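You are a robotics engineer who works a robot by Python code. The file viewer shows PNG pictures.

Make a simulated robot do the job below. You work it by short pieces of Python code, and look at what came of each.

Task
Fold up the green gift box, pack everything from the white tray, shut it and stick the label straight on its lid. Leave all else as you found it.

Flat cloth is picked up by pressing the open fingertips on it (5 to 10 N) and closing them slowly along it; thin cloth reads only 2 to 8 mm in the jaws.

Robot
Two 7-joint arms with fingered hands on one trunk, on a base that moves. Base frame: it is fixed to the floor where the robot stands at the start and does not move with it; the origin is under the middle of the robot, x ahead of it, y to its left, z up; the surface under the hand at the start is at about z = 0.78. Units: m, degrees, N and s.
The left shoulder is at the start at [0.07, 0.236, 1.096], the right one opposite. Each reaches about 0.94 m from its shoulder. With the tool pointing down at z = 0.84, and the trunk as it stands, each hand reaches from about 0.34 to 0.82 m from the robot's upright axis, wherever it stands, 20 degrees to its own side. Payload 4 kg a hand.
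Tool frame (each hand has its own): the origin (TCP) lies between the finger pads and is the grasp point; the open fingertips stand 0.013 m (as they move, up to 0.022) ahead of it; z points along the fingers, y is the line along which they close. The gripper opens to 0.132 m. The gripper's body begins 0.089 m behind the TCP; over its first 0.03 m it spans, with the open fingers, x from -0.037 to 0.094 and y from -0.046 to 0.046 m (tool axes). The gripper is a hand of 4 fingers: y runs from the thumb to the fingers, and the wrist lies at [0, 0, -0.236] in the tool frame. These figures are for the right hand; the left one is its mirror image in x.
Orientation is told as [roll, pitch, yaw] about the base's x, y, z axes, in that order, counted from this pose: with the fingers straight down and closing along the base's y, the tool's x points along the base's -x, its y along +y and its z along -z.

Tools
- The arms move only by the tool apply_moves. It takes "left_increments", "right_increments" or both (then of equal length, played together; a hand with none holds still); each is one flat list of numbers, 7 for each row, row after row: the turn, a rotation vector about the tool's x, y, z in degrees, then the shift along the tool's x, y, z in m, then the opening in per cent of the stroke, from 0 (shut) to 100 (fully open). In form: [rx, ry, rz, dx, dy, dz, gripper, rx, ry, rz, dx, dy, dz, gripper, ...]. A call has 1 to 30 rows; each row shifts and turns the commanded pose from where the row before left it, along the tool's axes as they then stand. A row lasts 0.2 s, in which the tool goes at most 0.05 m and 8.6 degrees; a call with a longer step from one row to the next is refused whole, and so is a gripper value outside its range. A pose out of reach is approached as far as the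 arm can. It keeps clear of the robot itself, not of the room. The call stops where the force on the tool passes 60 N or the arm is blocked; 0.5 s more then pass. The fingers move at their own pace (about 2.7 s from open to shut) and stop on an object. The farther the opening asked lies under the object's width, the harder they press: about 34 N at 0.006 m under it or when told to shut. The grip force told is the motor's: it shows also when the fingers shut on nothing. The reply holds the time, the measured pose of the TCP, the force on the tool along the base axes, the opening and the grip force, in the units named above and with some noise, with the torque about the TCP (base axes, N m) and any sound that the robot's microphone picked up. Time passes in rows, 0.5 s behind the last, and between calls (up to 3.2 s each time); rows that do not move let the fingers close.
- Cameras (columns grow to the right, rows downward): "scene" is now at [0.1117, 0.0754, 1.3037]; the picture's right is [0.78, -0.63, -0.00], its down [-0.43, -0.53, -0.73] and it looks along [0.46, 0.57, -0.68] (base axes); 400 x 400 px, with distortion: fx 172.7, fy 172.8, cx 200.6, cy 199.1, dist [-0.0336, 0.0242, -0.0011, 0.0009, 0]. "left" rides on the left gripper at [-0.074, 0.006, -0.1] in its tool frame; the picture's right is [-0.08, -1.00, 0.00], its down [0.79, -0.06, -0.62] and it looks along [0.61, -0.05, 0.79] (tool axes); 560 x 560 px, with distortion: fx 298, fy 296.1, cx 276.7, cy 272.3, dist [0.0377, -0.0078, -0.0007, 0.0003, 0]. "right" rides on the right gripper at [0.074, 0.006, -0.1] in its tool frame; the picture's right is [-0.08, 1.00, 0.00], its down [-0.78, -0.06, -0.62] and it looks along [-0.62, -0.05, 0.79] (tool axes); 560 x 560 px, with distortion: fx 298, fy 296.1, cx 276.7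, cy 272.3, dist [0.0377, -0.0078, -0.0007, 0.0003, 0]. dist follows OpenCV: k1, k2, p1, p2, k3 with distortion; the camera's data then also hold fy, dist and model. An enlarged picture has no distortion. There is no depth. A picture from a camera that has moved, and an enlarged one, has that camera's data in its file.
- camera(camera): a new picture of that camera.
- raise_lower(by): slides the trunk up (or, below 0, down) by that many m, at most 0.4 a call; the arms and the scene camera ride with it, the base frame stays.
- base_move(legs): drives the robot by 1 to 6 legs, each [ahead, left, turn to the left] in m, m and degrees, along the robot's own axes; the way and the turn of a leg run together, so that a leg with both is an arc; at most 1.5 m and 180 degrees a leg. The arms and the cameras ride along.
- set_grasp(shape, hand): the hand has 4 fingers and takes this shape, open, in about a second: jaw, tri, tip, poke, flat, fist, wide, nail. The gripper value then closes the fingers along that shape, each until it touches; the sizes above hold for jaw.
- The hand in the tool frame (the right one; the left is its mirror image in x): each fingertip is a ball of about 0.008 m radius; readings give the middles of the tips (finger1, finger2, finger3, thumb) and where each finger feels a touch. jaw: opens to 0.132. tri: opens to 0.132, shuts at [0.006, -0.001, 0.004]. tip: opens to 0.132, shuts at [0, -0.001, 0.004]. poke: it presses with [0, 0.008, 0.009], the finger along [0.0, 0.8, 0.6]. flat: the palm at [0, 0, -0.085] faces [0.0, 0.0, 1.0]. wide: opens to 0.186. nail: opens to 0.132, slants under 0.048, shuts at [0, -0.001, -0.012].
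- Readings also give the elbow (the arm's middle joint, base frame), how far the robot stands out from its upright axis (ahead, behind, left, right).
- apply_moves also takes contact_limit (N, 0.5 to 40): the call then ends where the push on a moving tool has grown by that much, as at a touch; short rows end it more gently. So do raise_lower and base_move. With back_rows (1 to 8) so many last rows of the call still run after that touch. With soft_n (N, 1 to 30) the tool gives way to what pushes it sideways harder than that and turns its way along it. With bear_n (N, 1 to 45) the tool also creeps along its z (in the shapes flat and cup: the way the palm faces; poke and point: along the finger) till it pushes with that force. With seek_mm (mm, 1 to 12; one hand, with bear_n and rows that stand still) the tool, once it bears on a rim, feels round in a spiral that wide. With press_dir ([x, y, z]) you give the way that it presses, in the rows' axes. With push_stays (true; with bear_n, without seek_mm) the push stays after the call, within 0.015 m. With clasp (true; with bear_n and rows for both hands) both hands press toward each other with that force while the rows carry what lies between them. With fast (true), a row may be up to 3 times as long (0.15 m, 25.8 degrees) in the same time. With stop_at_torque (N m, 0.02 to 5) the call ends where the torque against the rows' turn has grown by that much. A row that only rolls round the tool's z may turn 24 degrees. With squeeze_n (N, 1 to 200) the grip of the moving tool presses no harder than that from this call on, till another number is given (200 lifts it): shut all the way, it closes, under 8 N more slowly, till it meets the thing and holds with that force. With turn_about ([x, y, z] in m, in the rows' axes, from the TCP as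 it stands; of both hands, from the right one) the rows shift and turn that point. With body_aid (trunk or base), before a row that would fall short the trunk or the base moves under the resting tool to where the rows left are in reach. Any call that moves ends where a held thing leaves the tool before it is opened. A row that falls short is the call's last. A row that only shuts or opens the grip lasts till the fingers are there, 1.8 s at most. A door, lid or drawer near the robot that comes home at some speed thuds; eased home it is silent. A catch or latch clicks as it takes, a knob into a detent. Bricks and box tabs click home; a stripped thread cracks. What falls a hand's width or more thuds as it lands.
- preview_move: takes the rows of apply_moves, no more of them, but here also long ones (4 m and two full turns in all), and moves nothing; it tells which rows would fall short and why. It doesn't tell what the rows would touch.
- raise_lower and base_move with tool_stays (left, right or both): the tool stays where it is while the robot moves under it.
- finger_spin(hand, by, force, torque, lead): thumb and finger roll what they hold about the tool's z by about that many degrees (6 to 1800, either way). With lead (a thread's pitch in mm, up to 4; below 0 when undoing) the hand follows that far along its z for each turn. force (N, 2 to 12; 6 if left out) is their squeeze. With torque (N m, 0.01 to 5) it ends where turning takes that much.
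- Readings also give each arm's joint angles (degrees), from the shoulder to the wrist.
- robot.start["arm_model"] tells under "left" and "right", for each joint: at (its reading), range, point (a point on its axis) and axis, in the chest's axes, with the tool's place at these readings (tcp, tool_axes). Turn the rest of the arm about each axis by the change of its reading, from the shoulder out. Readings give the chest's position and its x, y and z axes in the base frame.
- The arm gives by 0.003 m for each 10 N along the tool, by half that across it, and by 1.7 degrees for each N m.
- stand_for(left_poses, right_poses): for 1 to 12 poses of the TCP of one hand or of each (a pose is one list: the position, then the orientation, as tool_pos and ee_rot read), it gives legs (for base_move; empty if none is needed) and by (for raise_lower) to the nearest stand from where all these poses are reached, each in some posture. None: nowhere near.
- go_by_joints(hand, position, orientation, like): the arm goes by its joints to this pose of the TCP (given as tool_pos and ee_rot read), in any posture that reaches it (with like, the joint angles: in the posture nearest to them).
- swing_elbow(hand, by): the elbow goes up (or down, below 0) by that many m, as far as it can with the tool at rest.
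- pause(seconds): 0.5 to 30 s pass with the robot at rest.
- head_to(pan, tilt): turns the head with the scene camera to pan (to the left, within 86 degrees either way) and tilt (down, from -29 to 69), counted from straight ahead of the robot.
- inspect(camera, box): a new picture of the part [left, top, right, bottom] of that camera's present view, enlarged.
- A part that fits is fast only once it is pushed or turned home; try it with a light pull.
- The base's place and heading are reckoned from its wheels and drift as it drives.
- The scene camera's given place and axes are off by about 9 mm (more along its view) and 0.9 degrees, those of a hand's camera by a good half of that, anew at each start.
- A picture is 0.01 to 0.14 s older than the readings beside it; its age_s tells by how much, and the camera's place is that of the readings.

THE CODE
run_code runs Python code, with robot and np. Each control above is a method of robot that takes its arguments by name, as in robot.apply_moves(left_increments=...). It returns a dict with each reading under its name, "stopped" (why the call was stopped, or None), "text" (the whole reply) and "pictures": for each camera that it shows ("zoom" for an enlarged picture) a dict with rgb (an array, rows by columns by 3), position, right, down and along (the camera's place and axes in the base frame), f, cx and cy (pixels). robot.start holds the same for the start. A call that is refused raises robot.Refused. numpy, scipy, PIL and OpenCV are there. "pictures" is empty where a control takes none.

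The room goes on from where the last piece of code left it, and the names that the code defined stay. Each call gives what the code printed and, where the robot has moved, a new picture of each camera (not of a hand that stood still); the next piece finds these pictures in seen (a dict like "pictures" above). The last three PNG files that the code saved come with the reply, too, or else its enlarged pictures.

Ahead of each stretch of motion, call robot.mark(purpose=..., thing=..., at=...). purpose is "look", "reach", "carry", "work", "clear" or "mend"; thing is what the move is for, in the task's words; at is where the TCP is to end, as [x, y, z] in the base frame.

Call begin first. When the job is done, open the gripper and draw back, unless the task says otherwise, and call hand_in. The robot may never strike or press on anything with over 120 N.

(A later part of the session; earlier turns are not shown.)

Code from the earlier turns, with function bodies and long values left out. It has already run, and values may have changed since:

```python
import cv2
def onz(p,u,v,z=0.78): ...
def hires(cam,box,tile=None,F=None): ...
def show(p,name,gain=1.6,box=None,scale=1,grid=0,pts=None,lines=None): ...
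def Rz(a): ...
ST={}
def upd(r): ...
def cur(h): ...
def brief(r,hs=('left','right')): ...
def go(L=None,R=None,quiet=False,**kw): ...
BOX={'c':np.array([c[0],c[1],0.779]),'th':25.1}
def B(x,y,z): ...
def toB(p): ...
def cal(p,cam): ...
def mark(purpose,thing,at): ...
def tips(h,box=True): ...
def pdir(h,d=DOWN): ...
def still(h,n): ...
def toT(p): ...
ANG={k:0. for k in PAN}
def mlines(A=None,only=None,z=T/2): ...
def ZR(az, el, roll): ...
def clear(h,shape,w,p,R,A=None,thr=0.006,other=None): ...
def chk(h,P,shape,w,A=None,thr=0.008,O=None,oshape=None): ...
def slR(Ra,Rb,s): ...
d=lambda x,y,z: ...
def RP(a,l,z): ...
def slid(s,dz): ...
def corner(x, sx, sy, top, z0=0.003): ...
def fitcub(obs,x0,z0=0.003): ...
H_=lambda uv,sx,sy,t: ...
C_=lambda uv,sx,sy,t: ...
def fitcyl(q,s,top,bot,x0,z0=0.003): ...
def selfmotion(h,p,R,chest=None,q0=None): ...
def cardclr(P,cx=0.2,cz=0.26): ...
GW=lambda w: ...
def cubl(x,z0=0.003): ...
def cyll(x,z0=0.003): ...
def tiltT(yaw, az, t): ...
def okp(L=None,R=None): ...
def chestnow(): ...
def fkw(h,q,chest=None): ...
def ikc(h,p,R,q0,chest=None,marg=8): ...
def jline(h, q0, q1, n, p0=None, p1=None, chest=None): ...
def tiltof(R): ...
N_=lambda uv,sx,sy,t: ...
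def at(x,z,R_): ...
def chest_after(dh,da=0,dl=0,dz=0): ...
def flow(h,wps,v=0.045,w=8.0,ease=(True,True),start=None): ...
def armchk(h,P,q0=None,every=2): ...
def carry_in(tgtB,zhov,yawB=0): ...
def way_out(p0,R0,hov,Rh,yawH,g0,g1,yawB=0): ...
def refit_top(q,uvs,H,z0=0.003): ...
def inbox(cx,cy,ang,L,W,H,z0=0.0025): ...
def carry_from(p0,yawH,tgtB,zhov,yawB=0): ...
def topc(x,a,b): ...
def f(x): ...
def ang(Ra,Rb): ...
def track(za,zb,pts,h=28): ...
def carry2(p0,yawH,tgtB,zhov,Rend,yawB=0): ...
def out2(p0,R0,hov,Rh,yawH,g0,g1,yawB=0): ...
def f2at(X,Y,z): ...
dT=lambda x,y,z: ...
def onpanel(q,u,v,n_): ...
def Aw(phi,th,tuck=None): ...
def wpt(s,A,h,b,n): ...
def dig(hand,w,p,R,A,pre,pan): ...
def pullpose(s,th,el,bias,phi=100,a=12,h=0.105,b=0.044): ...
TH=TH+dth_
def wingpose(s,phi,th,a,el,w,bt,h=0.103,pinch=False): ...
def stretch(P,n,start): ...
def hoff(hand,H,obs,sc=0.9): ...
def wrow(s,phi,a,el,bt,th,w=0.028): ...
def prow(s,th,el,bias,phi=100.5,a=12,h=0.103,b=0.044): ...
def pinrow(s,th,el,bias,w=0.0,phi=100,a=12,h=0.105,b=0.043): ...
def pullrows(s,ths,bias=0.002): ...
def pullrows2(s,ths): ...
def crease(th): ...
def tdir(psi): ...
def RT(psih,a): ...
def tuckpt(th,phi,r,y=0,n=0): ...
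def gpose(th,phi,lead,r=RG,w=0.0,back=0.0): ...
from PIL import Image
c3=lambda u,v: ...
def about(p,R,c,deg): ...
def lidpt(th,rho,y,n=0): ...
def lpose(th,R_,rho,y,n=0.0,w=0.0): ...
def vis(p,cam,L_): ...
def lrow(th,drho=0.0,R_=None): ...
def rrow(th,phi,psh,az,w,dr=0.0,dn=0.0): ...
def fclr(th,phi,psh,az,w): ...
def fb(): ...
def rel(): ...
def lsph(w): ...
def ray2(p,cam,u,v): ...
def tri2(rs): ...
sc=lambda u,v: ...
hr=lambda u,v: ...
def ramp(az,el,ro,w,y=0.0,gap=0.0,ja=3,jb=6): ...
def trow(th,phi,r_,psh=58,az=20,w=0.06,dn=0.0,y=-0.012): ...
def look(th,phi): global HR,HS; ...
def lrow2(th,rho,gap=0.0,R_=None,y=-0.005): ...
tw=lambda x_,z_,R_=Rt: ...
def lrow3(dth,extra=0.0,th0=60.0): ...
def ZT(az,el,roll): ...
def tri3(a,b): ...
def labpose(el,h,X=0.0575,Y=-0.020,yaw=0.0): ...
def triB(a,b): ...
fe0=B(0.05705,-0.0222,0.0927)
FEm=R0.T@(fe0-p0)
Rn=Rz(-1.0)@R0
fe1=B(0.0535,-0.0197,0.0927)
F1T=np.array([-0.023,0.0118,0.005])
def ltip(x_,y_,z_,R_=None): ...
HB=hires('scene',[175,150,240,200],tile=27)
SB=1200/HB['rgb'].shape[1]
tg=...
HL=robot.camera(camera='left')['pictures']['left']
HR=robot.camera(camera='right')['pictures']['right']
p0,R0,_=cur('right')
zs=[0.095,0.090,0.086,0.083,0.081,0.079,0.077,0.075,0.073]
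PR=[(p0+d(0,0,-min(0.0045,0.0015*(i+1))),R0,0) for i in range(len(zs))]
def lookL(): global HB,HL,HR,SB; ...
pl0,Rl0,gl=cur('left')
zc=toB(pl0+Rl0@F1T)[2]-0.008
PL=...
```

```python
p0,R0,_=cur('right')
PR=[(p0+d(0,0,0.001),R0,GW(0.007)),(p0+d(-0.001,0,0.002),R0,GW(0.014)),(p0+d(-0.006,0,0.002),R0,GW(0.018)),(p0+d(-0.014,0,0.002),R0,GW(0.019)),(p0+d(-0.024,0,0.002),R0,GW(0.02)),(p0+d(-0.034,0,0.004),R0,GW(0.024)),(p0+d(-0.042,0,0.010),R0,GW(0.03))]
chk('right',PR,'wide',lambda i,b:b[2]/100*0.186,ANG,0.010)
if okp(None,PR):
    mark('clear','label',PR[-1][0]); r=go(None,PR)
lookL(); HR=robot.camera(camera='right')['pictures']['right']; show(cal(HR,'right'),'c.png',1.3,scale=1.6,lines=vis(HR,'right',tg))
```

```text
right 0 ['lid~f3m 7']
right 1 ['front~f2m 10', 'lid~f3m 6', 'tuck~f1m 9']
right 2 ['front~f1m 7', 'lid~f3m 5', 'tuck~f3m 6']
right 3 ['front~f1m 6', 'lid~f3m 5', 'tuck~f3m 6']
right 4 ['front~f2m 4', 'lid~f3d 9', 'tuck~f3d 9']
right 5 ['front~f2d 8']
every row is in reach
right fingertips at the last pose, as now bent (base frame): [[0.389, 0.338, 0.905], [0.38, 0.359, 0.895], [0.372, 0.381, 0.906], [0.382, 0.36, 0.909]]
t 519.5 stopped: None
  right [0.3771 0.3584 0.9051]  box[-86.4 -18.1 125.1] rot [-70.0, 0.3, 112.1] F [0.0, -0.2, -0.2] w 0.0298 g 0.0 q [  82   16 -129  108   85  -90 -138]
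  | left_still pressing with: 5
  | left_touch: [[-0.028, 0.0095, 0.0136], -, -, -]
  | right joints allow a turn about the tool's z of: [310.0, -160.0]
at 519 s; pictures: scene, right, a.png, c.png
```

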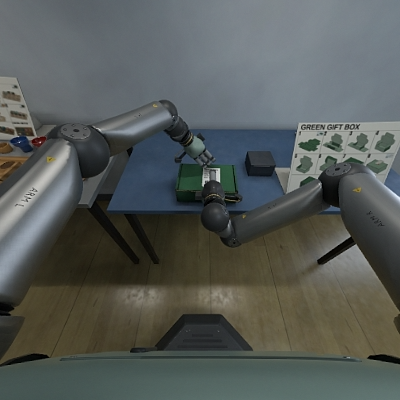

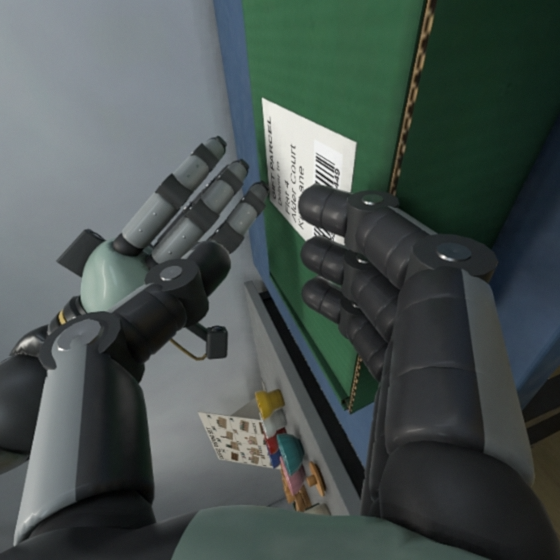

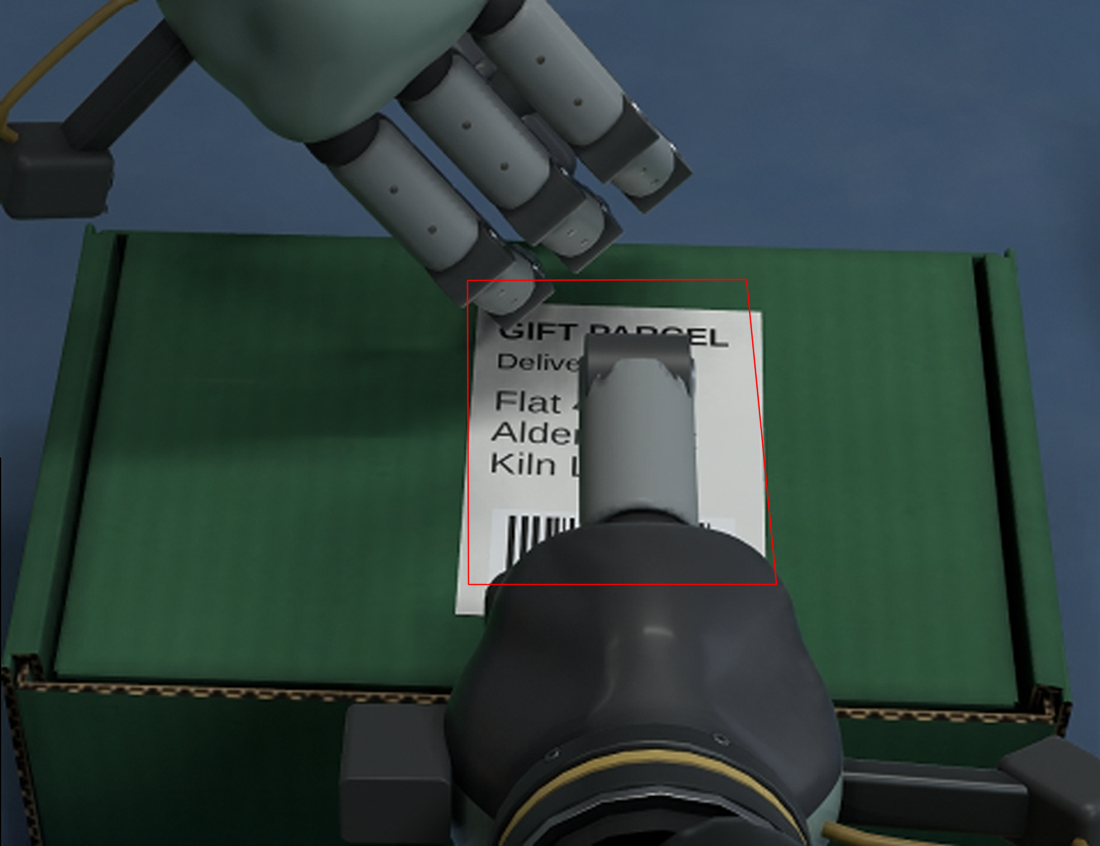

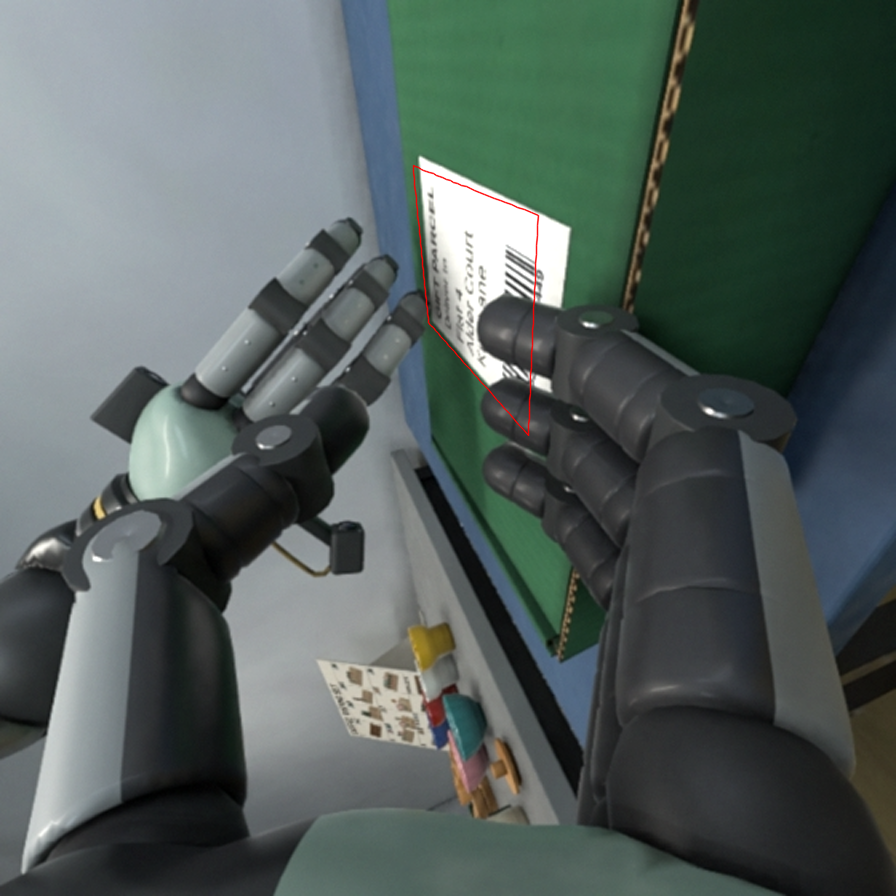

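```python
q=cal(HB,'scene')
LC=np.array([onz(q,u/SB,v/SB,0.78+0.078) for u,v in((127,235),(973,256),(1015,704),(56,675))]); Pb=np.array([toB(a) for a in LC]); print(np.round(Pb[:,:2]*1000,1).tolist())
an=[np.degrees(np.arctan2(Pb[1,0]-Pb[0,0],Pb[0,1]-Pb[1,1])),np.degrees(np.arctan2(Pb[2,0]-Pb[3,0],Pb[3,1]-Pb[2,1])),np.degrees(np.arctan2(Pb[0,1]-Pb[3,1],Pb[0,0]-Pb[3,0])),np.degrees(np.arctan2(Pb[1,1]-Pb[2,1],Pb[1,0]-Pb[2,0]))]; print(np.round(an,2))
c_=LC.mean(0); BOX['c']=np.array([c_[0],c_[1],0.78]); BOX['th']+=np.mean(an); BOX['c']=BOX['c']+d(0.0015,0,0); print(toT(BOX['c']),BOX['th']-TH)
for uv in((762,312),(550,304),(456,614),(466,450),(765,550)): print(uv,np.round(toB(onz(q,uv[0]/SB,uv[1]/SB,0.78+0.0785))*1000,1))
NL=np.array([0,0.016,0.0143]); WS=0.02   # middle finger's nail in the tool frame
def npose(x_,y_,z_,el=56): R_=ZR(0,el,90); return (B(x_,y_,z_)-R_@NL,R_,GW(WS))
qq=np.array(ST['right_joint angles'])
for x_ in(0.05,0,-0.06):
    b=npose(x_,-0.02,0.08); qq,e=ikc('right',b[0],b[1],qq); print(np.round(toB(b[0])*1000),np.round(qq),round(e,1),clear('right','wide',WS,b[0],b[1],ANG,0.012))
```

```text
[[75.2, 111.8], [65.6, -120.5], [-99.9, -111.6], [-90.4, 116.9]]
[-2.37 -2.39 -1.77 -3.06]
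[ 0.1279 -0.4281  0.    ] -1.6881590794893633
(762, 312) [ 55.1 -58.   78.5]
(550, 304) [56.1 -1.1 78.5]
(456, 614) [-60.6  19.4  78.5]
(466, 450) [-2.2 19.2 78.5]
(765, 550) [-35.5 -56.5  78.5]
[ 55. -20. 101.] [  44.   -4.  -28.   75.    7.  -87. -156.] 0.0 ['lid~f1d 0']
[  5. -20. 101.] [  39.   -1.  -32.   88.    8.  -93. -154.] 0.0 ['lid~f1d 0']
[-55. -20. 101.] [  34.    4.  -38.  101.    9.  -99. -150.] 0.0 ['front~f1d 7', 'lid~f1d 1', 'tuck~f1d 4']
at 519 s; pictures: none, as the robot has not moved
```

```python
p0,R0,_=cur('right'); pl0,Rl0,gl=cur('left')
Y1,Y2=-0.0115,-0.0275
s0=npose(0.051,Y1,0.0815); s1=npose(0.048,Y1,0.098)
PR=flow('right',[(p0+d(0.02,0.002,0.018),slR(R0,s0[1],0.3),GW(0.026)),(B(0.005,Y1,0.135),slR(R0,s0[1],0.8),GW(WS)),s1,s0],v=0.022,w=6)
RLe=ZR(-45,42,0)
PL=[(pl0+d(0,0,0.006),Rl0,gl)]; PL+=flow('left',[(pl0+d(0,0.03,0.04),slR(Rl0,RLe,0.15),GW(0.02)),(B(0.02,0.15,0.185),slR(Rl0,RLe,0.7),GW(0.06)),(B(-0.03,0.215,0.20),RLe,GW(0.08))],v=0.04,start=PL[0])
print(len(PL),len(PR)); n=max(len(PL),len(PR))
if len(PR)<n: PR=stretch(PR,n,cur('right'))
PLx=PL+[PL[-1]]*(n-len(PL))
for i in range(n): 
    o=clear('right','wide',PR[i][2]/100*0.186,PR[i][0],PR[i][1],ANG,0.006,('left','wide',PLx[i][2]/100*0.186,PLx[i][0],PLx[i][1]))
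    if o: print(i,o)
chk('left',PL,'wide',lambda i,b:b[2]/100*0.186,ANG,0.01)
ST1=[npose(x_,Y1,0.0815) for x_ in np.linspace(0.051,-0.059,8)[1:]]
print(okp(PL,PR+ST1))
```

```text
10 10
9 ['lid~f1d 2']
left 0 ['lid~f1d 8']
every row is in reach
left fingertips at the last pose, as now bent (base frame): [[0.319, 0.59, 0.957], [0.333, 0.584, 0.974], [0.347, 0.578, 0.991], [0.343, 0.608, 0.975]]
right fingertips at the last pose, as now bent (base frame): [[0.387, 0.347, 0.865], [0.379, 0.368, 0.865], [0.371, 0.39, 0.865], [0.416, 0.382, 0.893]]
True
at 519 s; pictures: scene
```

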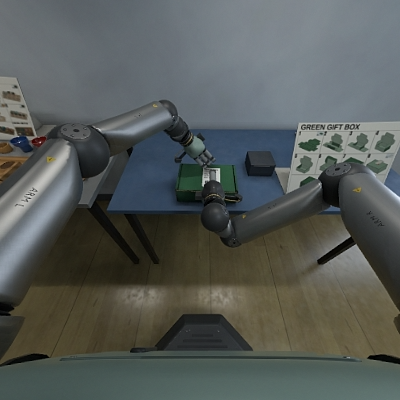

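```python
PR[-1]=(PR[-1][0]+d(0,0,0.0015),PR[-1][1],PR[-1][2])
mark('reach','label on the lid',PR[-1][0]); r=go(PL,PR)
p0,R0,g_=cur('right')
ST1=[(p0,R0,g_)]*3+[(p0+d(-a_,0,0),R0,g_) for a_ in(0.006,0.018,0.032,0.046,0.060,0.074,0.088,0.100,0.108,0.110)]
if abs(ST['right_force'][2])<6 and okp(None,ST1):
    mark('work','label (rub it down)',ST1[-1][0]); r=go(None,ST1,bear_n=9,press_dir=pdir('right'))
print(np.round(tips('right')*1000,1))
HB=hires('scene',[175,150,240,205],tile=27); SB=1100/HB['rgb'].shape[1]; show(cal(HB,'scene'),'a.png',1.0,scale=SB,lines=mlines(ANG,only=['front']))
```

```text
t 522.8 stopped: None
  left [0.3342 0.596  0.9769]  box[-30.  216.9 196.9] rot [-0.1, 48.1, 155.9] F [0.1, -0.1, 0.3] w 0.0789 g 0.0 q [ 96  59 -96  99 -41   8  -3]
  right [0.4977 0.4128 0.885 ]  box[ 57.3 -12.6 105. ] rot [-34.1, 0.1, 110.9] F [-0.7, 0.4, 0.5] w 0.0199 g 0.0 q [  45   -5  -29   75   14  -87 -162]
  | left joints allow a turn about the tool's z of: [180.0, -180.0]
  | right joints allow a turn about the tool's z of: [120.0, -170.0]
every row is in reach
right fingertips at the last pose, as now bent (base frame): [[0.391, 0.348, 0.869], [0.383, 0.37, 0.869], [0.375, 0.391, 0.869], [0.412, 0.381, 0.891]]
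t 525.9 stopped: None
  right [0.3966 0.3747 0.8771]  box[-50.7 -12.1  97.1] rot [-34.3, -0.2, 110.9] F [2.9, 0.5, 9.4] w 0.0198 g 0.0 q [  35    4  -40  100   16  -98 -153]
  | right_touch: [[0.023, 0.0196, 0.0136], [-0.001, 0.0208, 0.0137], [-0.0231, 0.0206, 0.0129], -]
  | right joints allow a turn about the tool's z of: [360.0, -80.0]
[[-63.2 -34.5  81.4]
 [-62.6 -12.2  81.1]
 [-63.1  11.   81.2]
 [-32.8 -12.6 105.4]]
at 526 s; pictures: scene, right, left, a.png
```

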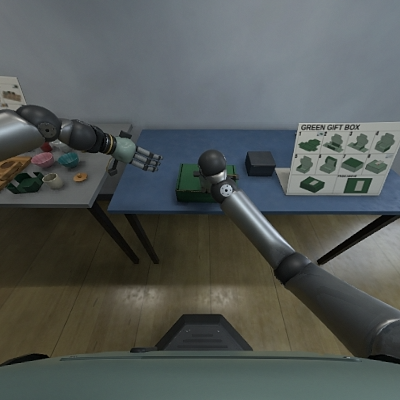

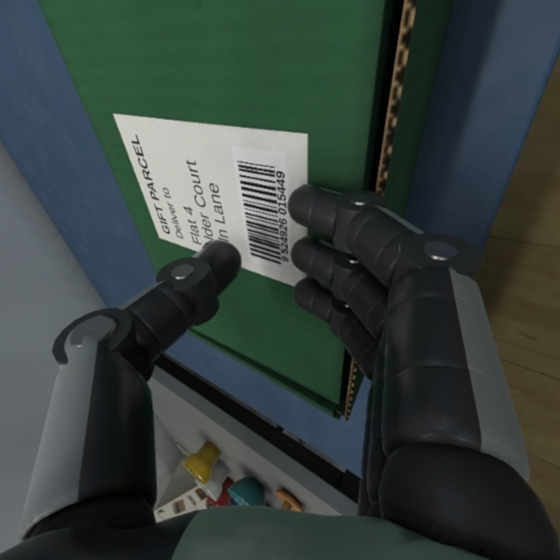

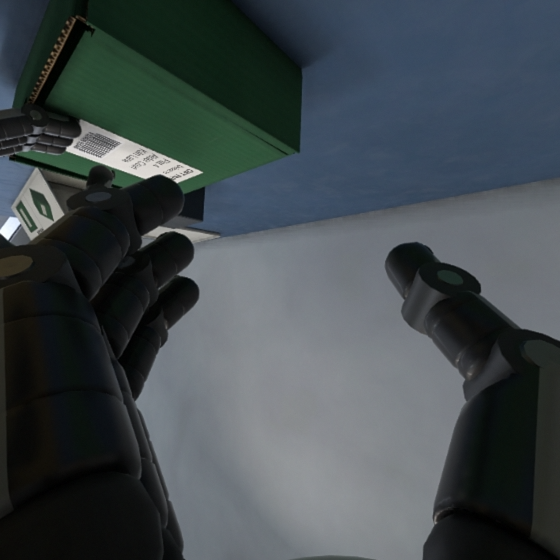

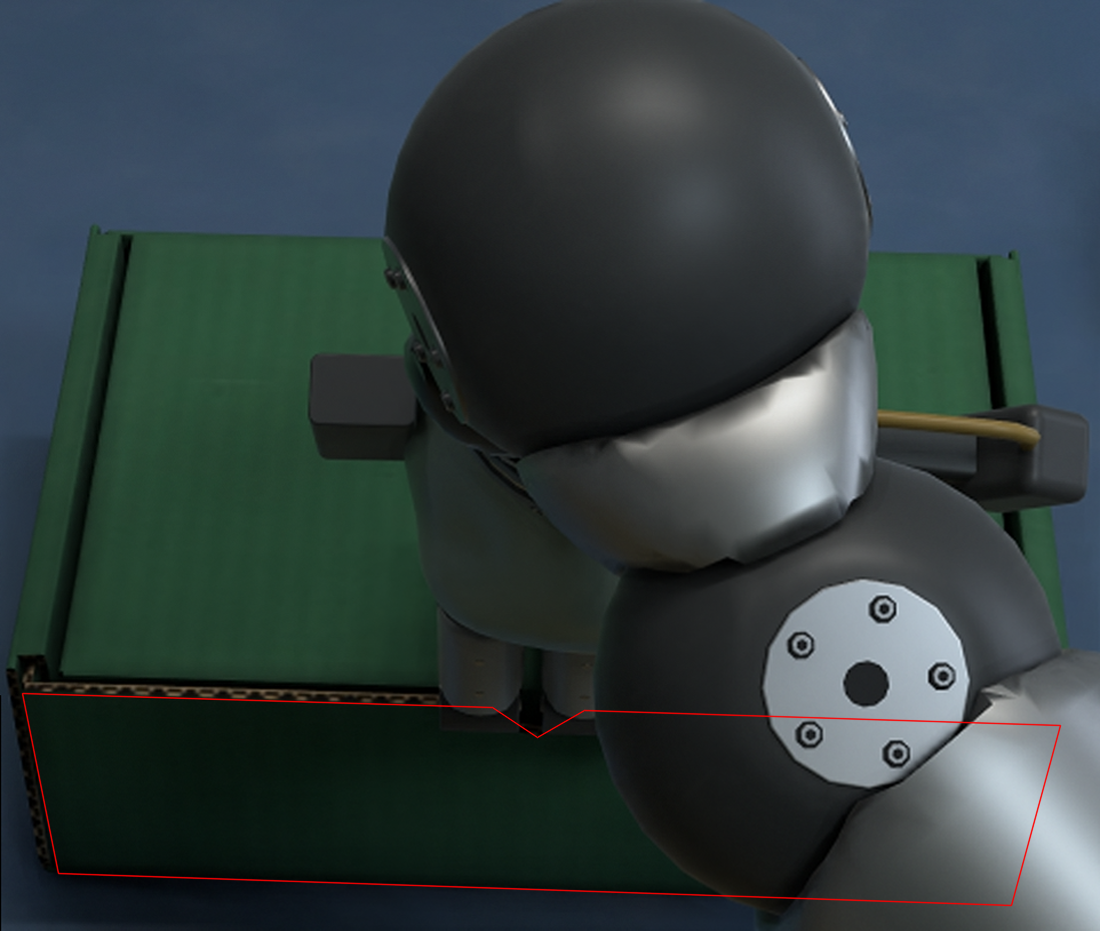

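```python
p0,R0,g_=cur('right'); b0=toB(p0)
# after the push the commanded pose lies about 2.5 mm under the measured one
tgt=B(0.0585,Y2-0.0005,0.1045); up=d(0,0,0.0022)
PR=flow('right',[(p0+d(0.012,-0.003,0.013),R0,g_),(tgt+d(-0.022,0.002,0.010),R0,g_),(tgt+up,R0,g_)],v=0.03)
print([np.round(toB(b[0])*1000).tolist() for b in PR])
if okp(None,PR):
    mark('reach','label on the lid',tgt); r=go(None,PR)
    p0,R0,g_=cur('right')
    ST2=[(p0,R0,g_)]*3+[(p0+d(-a_,0,0),R0,g_) for a_ in(0.006,0.018,0.032,0.046,0.060,0.074,0.088,0.100,0.108,0.110)]
    if abs(ST['right_force'][2])<6 and okp(None,ST2):
        mark('work','label (rub it down)',ST2[-1][0]); r=go(None,ST2,bear_n=9,press_dir=pdir('right'))
print(np.round(tips('right')*1000,1))
```

```text
[[-40.0, -15.0, 110.0], [-16.0, -19.0, 113.0], [8.0, -23.0, 114.0], [33.0, -26.0, 114.0], [50.0, -27.0, 111.0], [58.0, -28.0, 107.0]]
every row is in reach
right fingertips at the last pose, as now bent (base frame): [[0.499, 0.372, 0.867], [0.491, 0.394, 0.867], [0.483, 0.415, 0.867], [0.52, 0.405, 0.89]]
t 527.5 stopped: None
  right [0.5036 0.3986 0.8824]  box[ 57.8 -28.  102.4] rot [-34.0, 0.1, 110.9] F [-0.6, -0.6, 0.3] w 0.0191 g 0.0 q [  44   -3  -26   77    1  -88 -152]
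  | right joints allow a turn about the tool's z of: [150.0, -160.0]
every row is in reach
right fingertips at the last pose, as now bent (base frame): [[0.397, 0.333, 0.867], [0.389, 0.355, 0.868], [0.381, 0.376, 0.867], [0.417, 0.366, 0.89]]
t 530.6 stopped: None
  right [0.3992 0.3608 0.8786]  box[-53.2 -26.   98.6] rot [-34.4, -0.1, 110.9] F [2.0, 1.2, 8.6] w 0.0201 g 0.0 q [  32    3  -33  102    1  -98 -145]
  | right_touch: [[0.0223, 0.023, 0.0121], [-0.0004, 0.0226, 0.012], [-0.0224, 0.0229, 0.012], -]
  | right joints allow a turn about the tool's z of: [360.0, -70.0]
[[-66.1 -49.4  83.9]
 [-65.9 -26.2  83. ]
 [-66.4  -3.4  83.3]
 [-35.3 -26.5 107. ]]
at 531 s; pictures: scene, right
```

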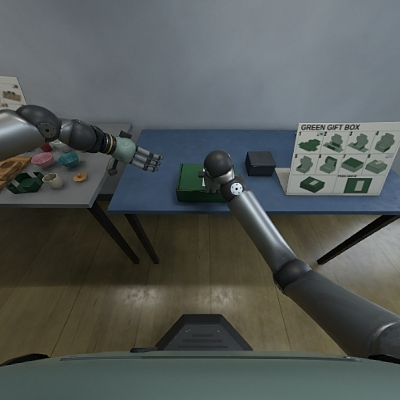

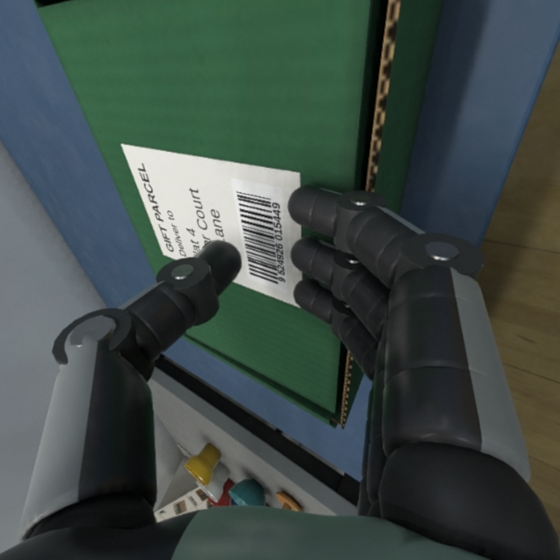

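```python
p0,R0,g_=cur('right'); Re=ZR(22,35,90)
PR=[(p0+d(0,0,0.008),R0,g_)]; PR+=flow('right',[(p0+d(-0.01,-0.02,0.05),slR(R0,Re,0.15),GW(0.035)),(B(-0.115,-0.20,0.21),Re,GW(0.09))],v=0.04,start=PR[0])
chk('right',PR,'wide',lambda i,b:b[2]/100*0.186,ANG,0.012)
if okp(None,PR):
    mark('clear','green gift box',PR[-1][0]); r=go(None,PR)
HB=hires('scene',[170,155,245,212],tile=27); SB=1300/HB['rgb'].shape[1]; show(cal(HB,'scene'),'a.png',1.15,scale=SB,grid=100)
HS=hires('scene',[100,90,400,230],tile=110); show(cal(HS,'scene'),'b.png',1.0,scale=1300/HS['rgb'].shape[1])
```

```text
right 0 ['lid~f1d 7', 'tuck~f1d 10']
right hand would fall short: row 6, 7, 8, 9 (row 6: the arm would meet the robot's body; short by 0.028 m and 4.0 degrees; another posture of the arm reaches the last pose; with body_aid the robot looks for a place from which the rows are in reach)
right fingertips at the last pose, as now bent (base frame): [[0.416, 0.154, 0.966], [0.401, 0.172, 0.966], [0.384, 0.188, 0.967], [0.416, 0.186, 0.999]]
at 531 s; pictures: scene, a.png, b.png
```

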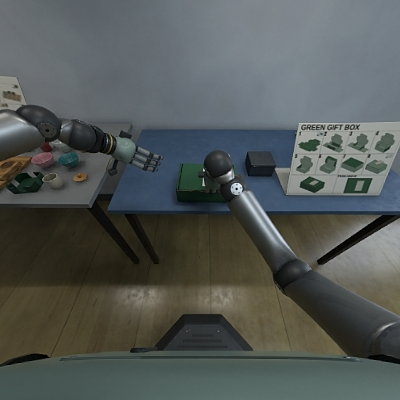

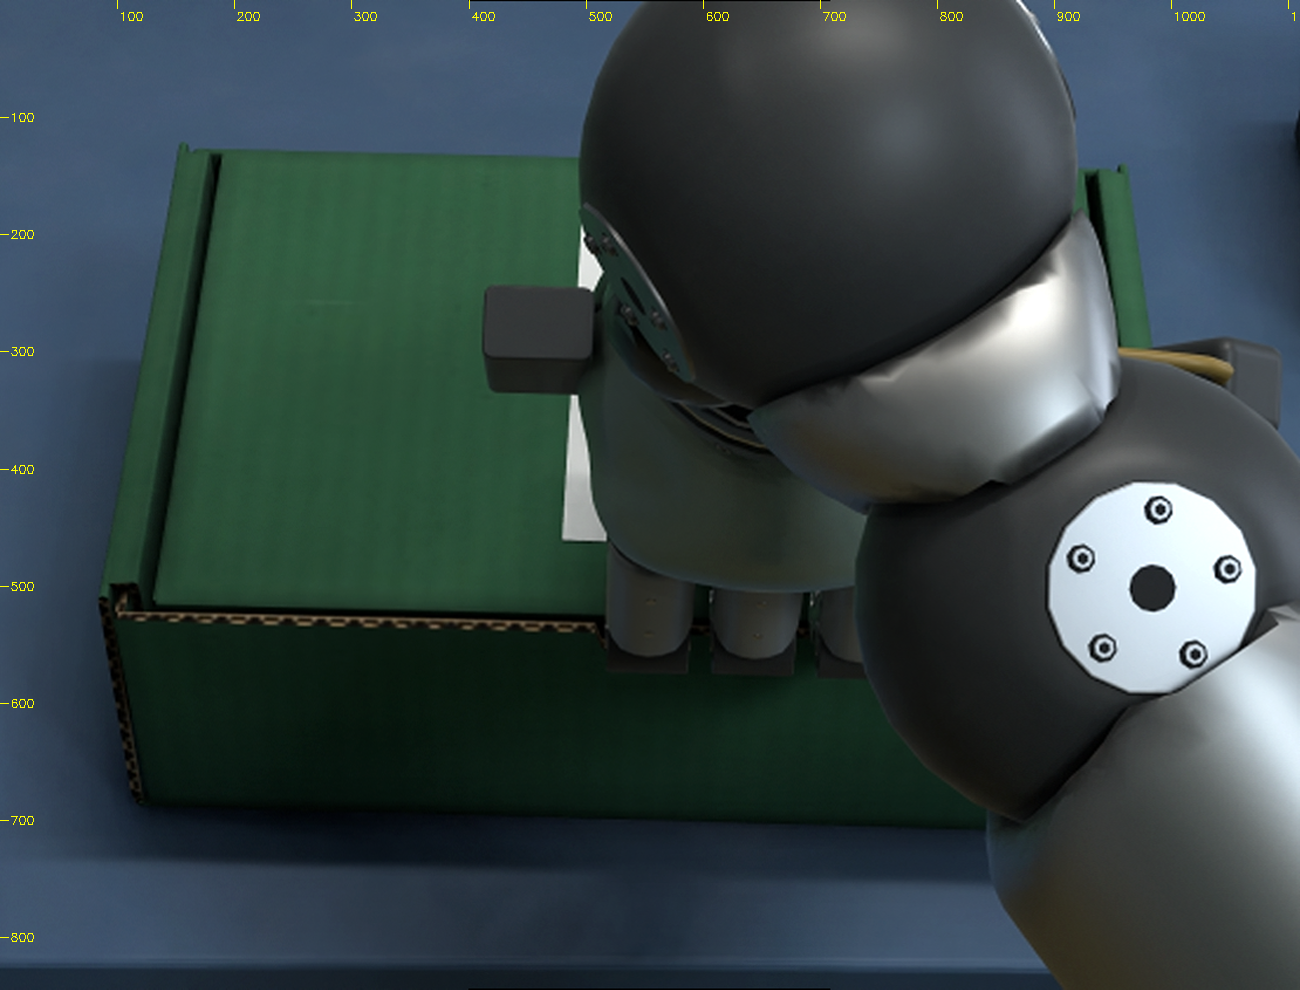

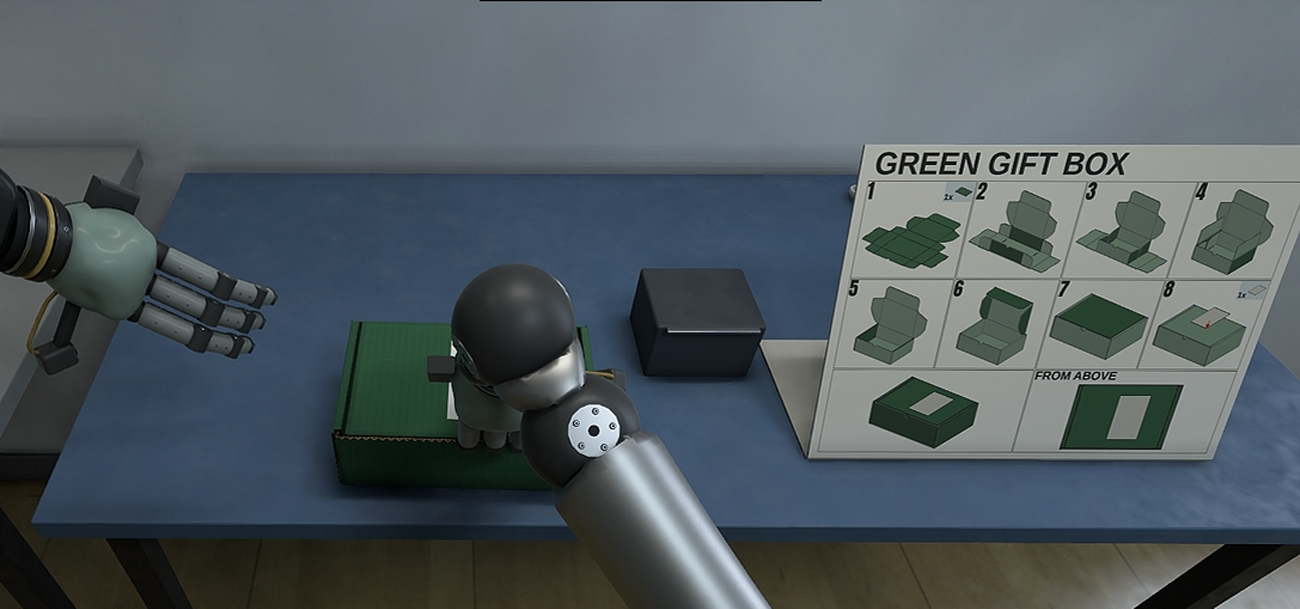

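```python
p0,R0,g_=cur('right'); PRok=None
for tg_,Re in(((-0.04,-0.19,0.21),ZR(15,35,90)),((-0.03,-0.18,0.22),ZR(10,30,90)),((-0.02,-0.17,0.22),ZR(15,42,90)),((-0.06,-0.17,0.22),ZR(25,25,90)),((-0.02,-0.16,0.23),ZR(5,25,90))):
    PR=[(p0+d(0,0,0.008),R0,g_)]; PR+=flow('right',[(p0+d(0.005,-0.02,0.05),slR(R0,Re,0.3),GW(0.035)),(B(*tg_),Re,GW(0.09))],v=0.04,start=PR[0])
    print(tg_); ok=okp(None,PR); chk('right',PR[1:],'wide',lambda i,b:b[2]/100*0.186,ANG,0.02)
    if ok and PRok is None: PRok=PR
```

```text
(-0.04, -0.19, 0.21)
right hand would fall short: row 6, 7, 8 (row 6: the arm would meet the robot's body; short by 0.023 m and 2.0 degrees; another posture of the arm reaches the last pose; with body_aid the robot looks for a place from which the rows are in reach)
right fingertips at the last pose, as now bent (base frame): [[0.479, 0.189, 0.966], [0.467, 0.208, 0.965], [0.452, 0.227, 0.966], [0.484, 0.221, 0.998]]
(-0.03, -0.18, 0.22)
every row is in reach
right fingertips at the last pose, as now bent (base frame): [[0.485, 0.202, 0.975], [0.474, 0.222, 0.975], [0.461, 0.242, 0.976], [0.489, 0.232, 1.01]]
(-0.02, -0.17, 0.22)
right hand would fall short: row 7, 8 (row 7: the arm would meet the robot's body; short by 0.024 m and 2.0 degrees; another posture of the arm reaches the last pose; with body_aid the robot looks for a place from which the rows are in reach)
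right fingertips at the last pose, as now bent (base frame): [[0.489, 0.214, 0.977], [0.477, 0.233, 0.976], [0.462, 0.251, 0.977], [0.497, 0.248, 1.006]]
(-0.06, -0.17, 0.22)
right hand would fall short: row 5, 6, 7, 8 (row 5: the arm would meet the robot's body; short by 0.018 m and 3.0 degrees; another posture of the arm reaches the last pose; with body_aid the robot looks for a place from which the rows are in reach)
right fingertips at the last pose, as now bent (base frame): [[0.46, 0.205, 0.975], [0.444, 0.222, 0.975], [0.427, 0.237, 0.975], [0.454, 0.232, 1.011]]
(-0.02, -0.16, 0.23)
every row is in reach
right fingertips at the last pose, as now bent (base frame): [[0.487, 0.225, 0.985], [0.477, 0.246, 0.985], [0.466, 0.266, 0.985], [0.491, 0.252, 1.021]]
at 531 s; pictures: scene
```

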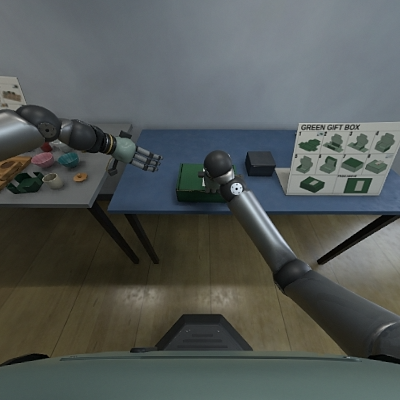

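```python
if okp(None,PR):
    mark('clear','green gift box',PR[-1][0]); r=go(None,PR)
HB=hires('scene',[170,155,245,212],tile=27); SB=1300/HB['rgb'].shape[1]; show(cal(HB,'scene'),'a.png',1.15,scale=SB,grid=100)
HS=hires('scene',[0,60,400,240],tile=110); show(cal(HS,'scene'),'b.png',1.0,scale=1400/HS['rgb'].shape[1])
HL=robot.camera(camera='left')['pictures']['left']; zl=robot.inspect(camera='left',box=[0,0,320,240])['pictures']['zoom']; Image.fromarray(np.clip((zl['rgb']/255.)**0.8*1.4*255,0,255).astype(np.uint8)).resize((1000,1000)).save('c.png')
```

```text
every row is in reach
right fingertips at the last pose, as now bent (base frame): [[0.487, 0.225, 0.985], [0.477, 0.246, 0.985], [0.466, 0.266, 0.985], [0.491, 0.252, 1.021]]
t 532.7 stopped: None
  right [0.4787 0.247  1.0057]  box[ -19.6 -160.7  225.7] rot [-64.4, 0.1, 115.9] F [0.3, -0.4, 0.9] w 0.0562 g 0.0 q [  21   13  -12  122  -13  -76 -150]
  | right joints allow a turn about the tool's z of: [130.0, -120.0]
at 533 s; pictures: scene, right, a.png, b.png, c.png
```

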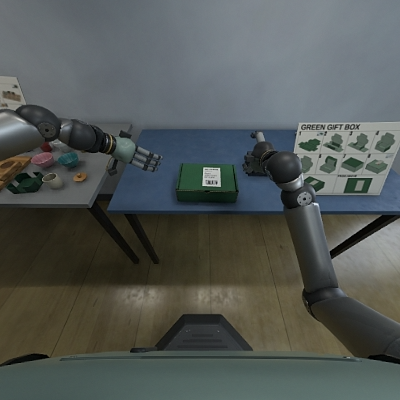

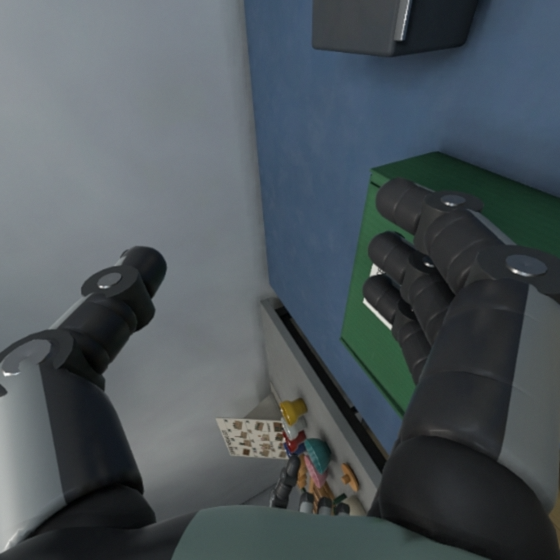

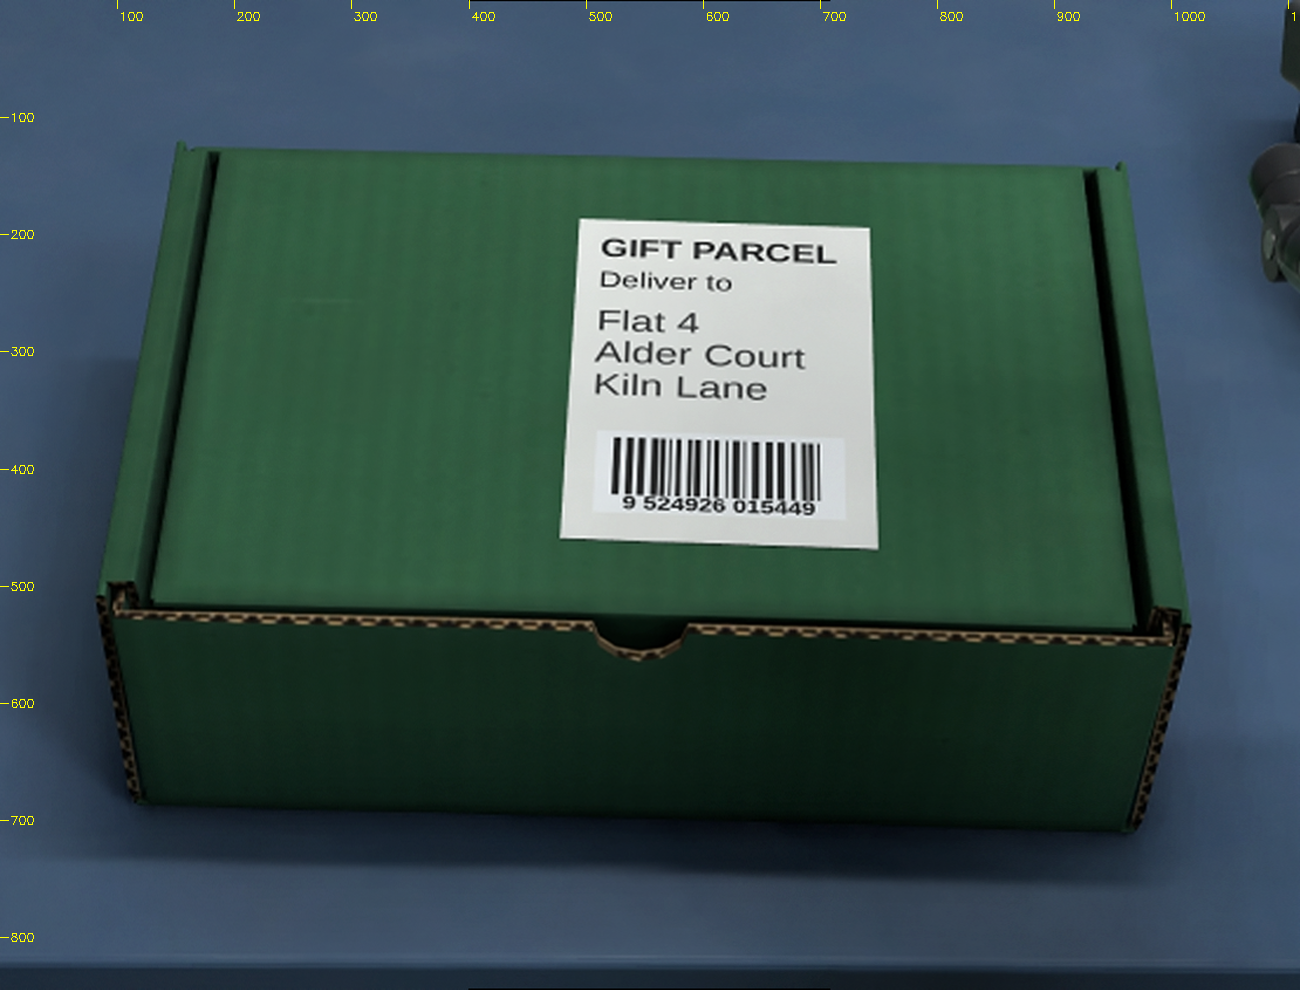

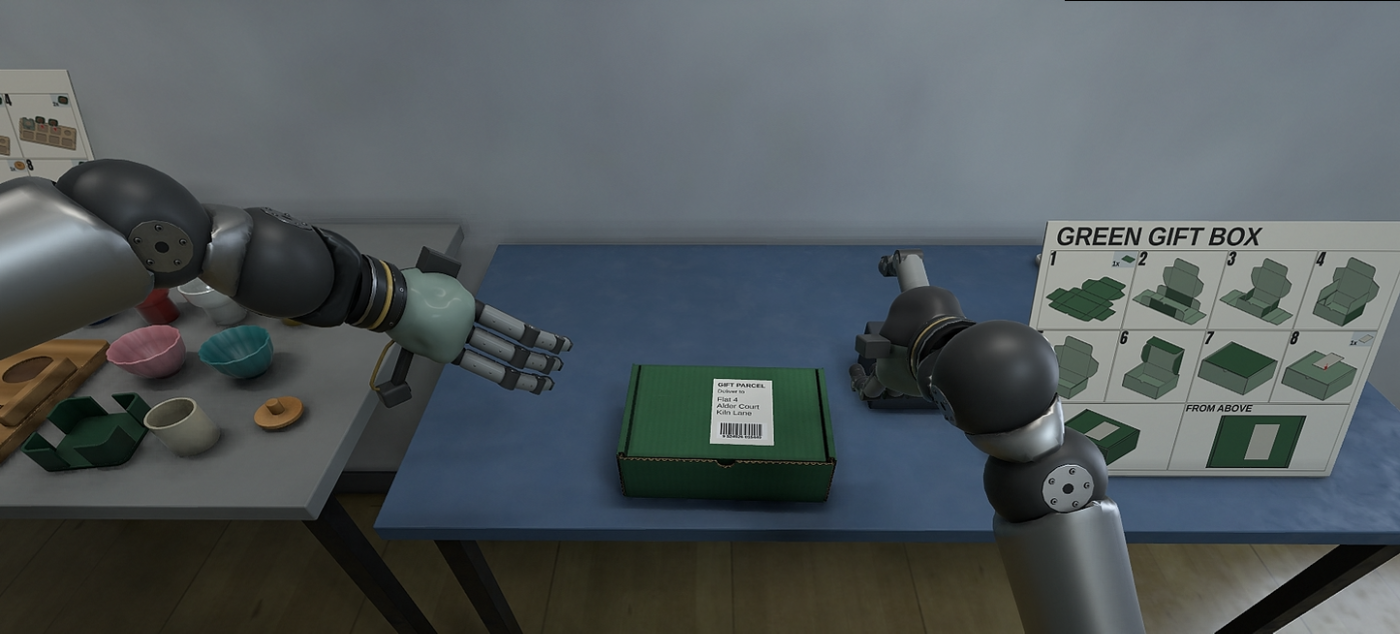

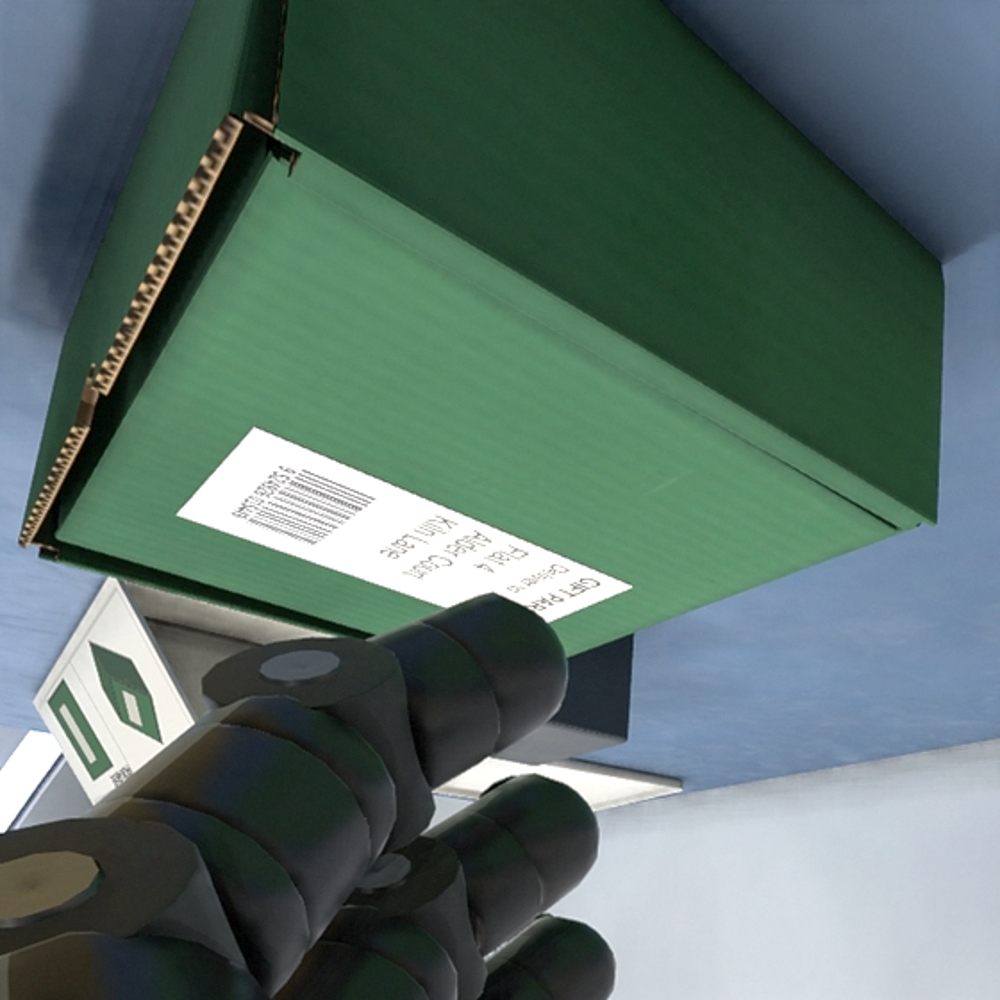

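```python
lidpx=np.float32([(221,153),(1083,170),(1134,627),(153,599)]); dst_=np.float32([(83,116),(83,-116),(-83,-116),(-83,116)])
Hc=cv2.getPerspectiveTransform(lidpx,dst_); lab=cv2.perspectiveTransform(np.float32([[(580,218.5),(870,228),(878.5,549.5),(560,538)]]),Hc)[0]
print(np.round(lab,1).tolist(),lab.mean(0))
print('angles',np.round([np.degrees(np.arctan2(lab[1,0]-lab[0,0],lab[0,1]-lab[1,1])),np.degrees(np.arctan2(lab[2,0]-lab[3,0],lab[3,1]-lab[2,1])),np.degrees(np.arctan2(lab[0,1]-lab[3,1],lab[0,0]-lab[3,0])),np.degrees(np.arctan2(lab[1,1]-lab[2,1],lab[1,0]-lab[2,0]))],2))
za=robot.inspect(camera='scene',box=[170,155,245,215])['pictures']['zoom']
r=upd(robot.pause(seconds=3)); brief(r)
zb=robot.inspect(camera='scene',box=[170,155,245,215])['pictures']['zoom']
Image.fromarray(np.hstack([za['rgb'],zb['rgb']])).resize((1400,700),Image.LANCZOS).save('a.png')
```

```text
[[59.0, 17.799999237060547], [57.599998474121094, -58.599998474121094], [-60.0, -57.20000076293945], [-59.0, 19.399999618530273]] [ -0.6317 -19.6508]
angles [-1.04 -0.72 -0.79 -0.72]
t 536.3 stopped: None
  left [0.334  0.5959 0.9769]  box[-30.2 216.9 196.9] rot [-0.1, 48.1, 155.9] F [-0.2, 0.1, 0.5] w 0.0791 g 0.1 q [ 96  59 -96  98 -41   8  -3]
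  right [0.4793 0.2467 1.0053]  box[ -19.1 -161.2  225.3] rot [-64.5, 0.2, 115.9] F [-0.6, 0.5, 0.3] w 0.0879 g 0.2 q [  21   14  -12  122  -13  -76 -150]
  | left_mean force: [0.02, 0.12, -0.13]
  | right_mean force: [0.01, 0.02, 0.0]
at 536 s; pictures: scene, right, a.png
```

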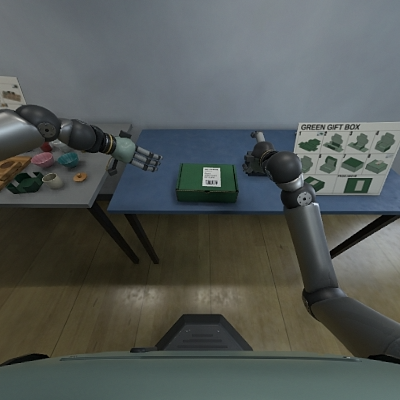

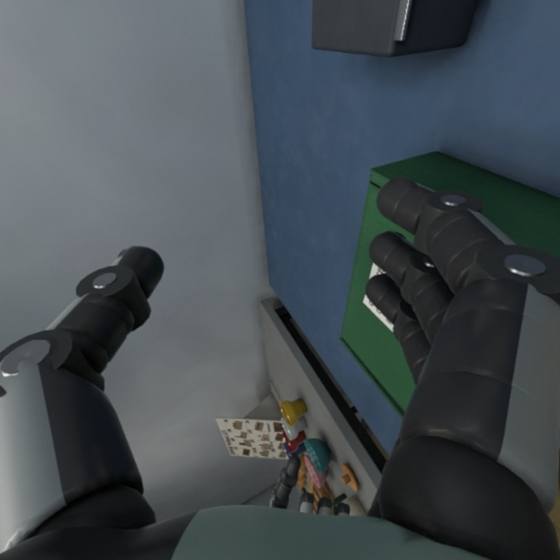

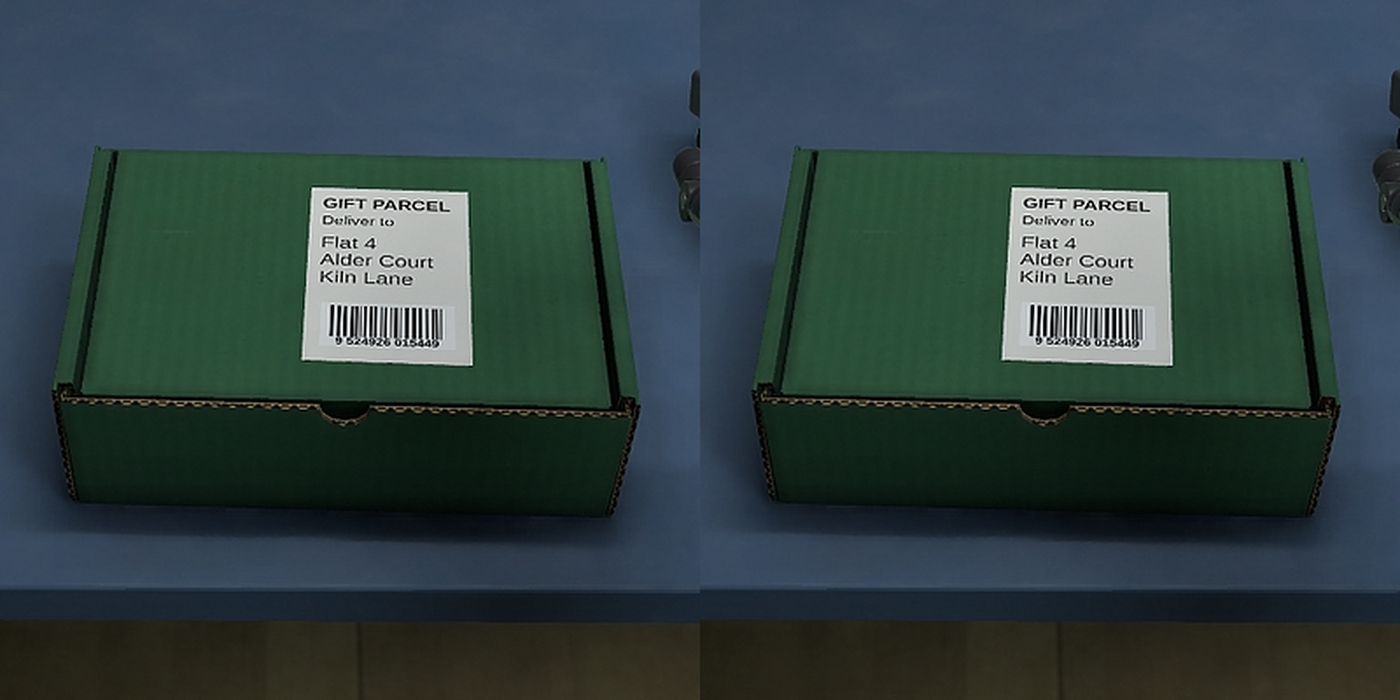

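Request:
hand_in()

```text
Handed in.
```

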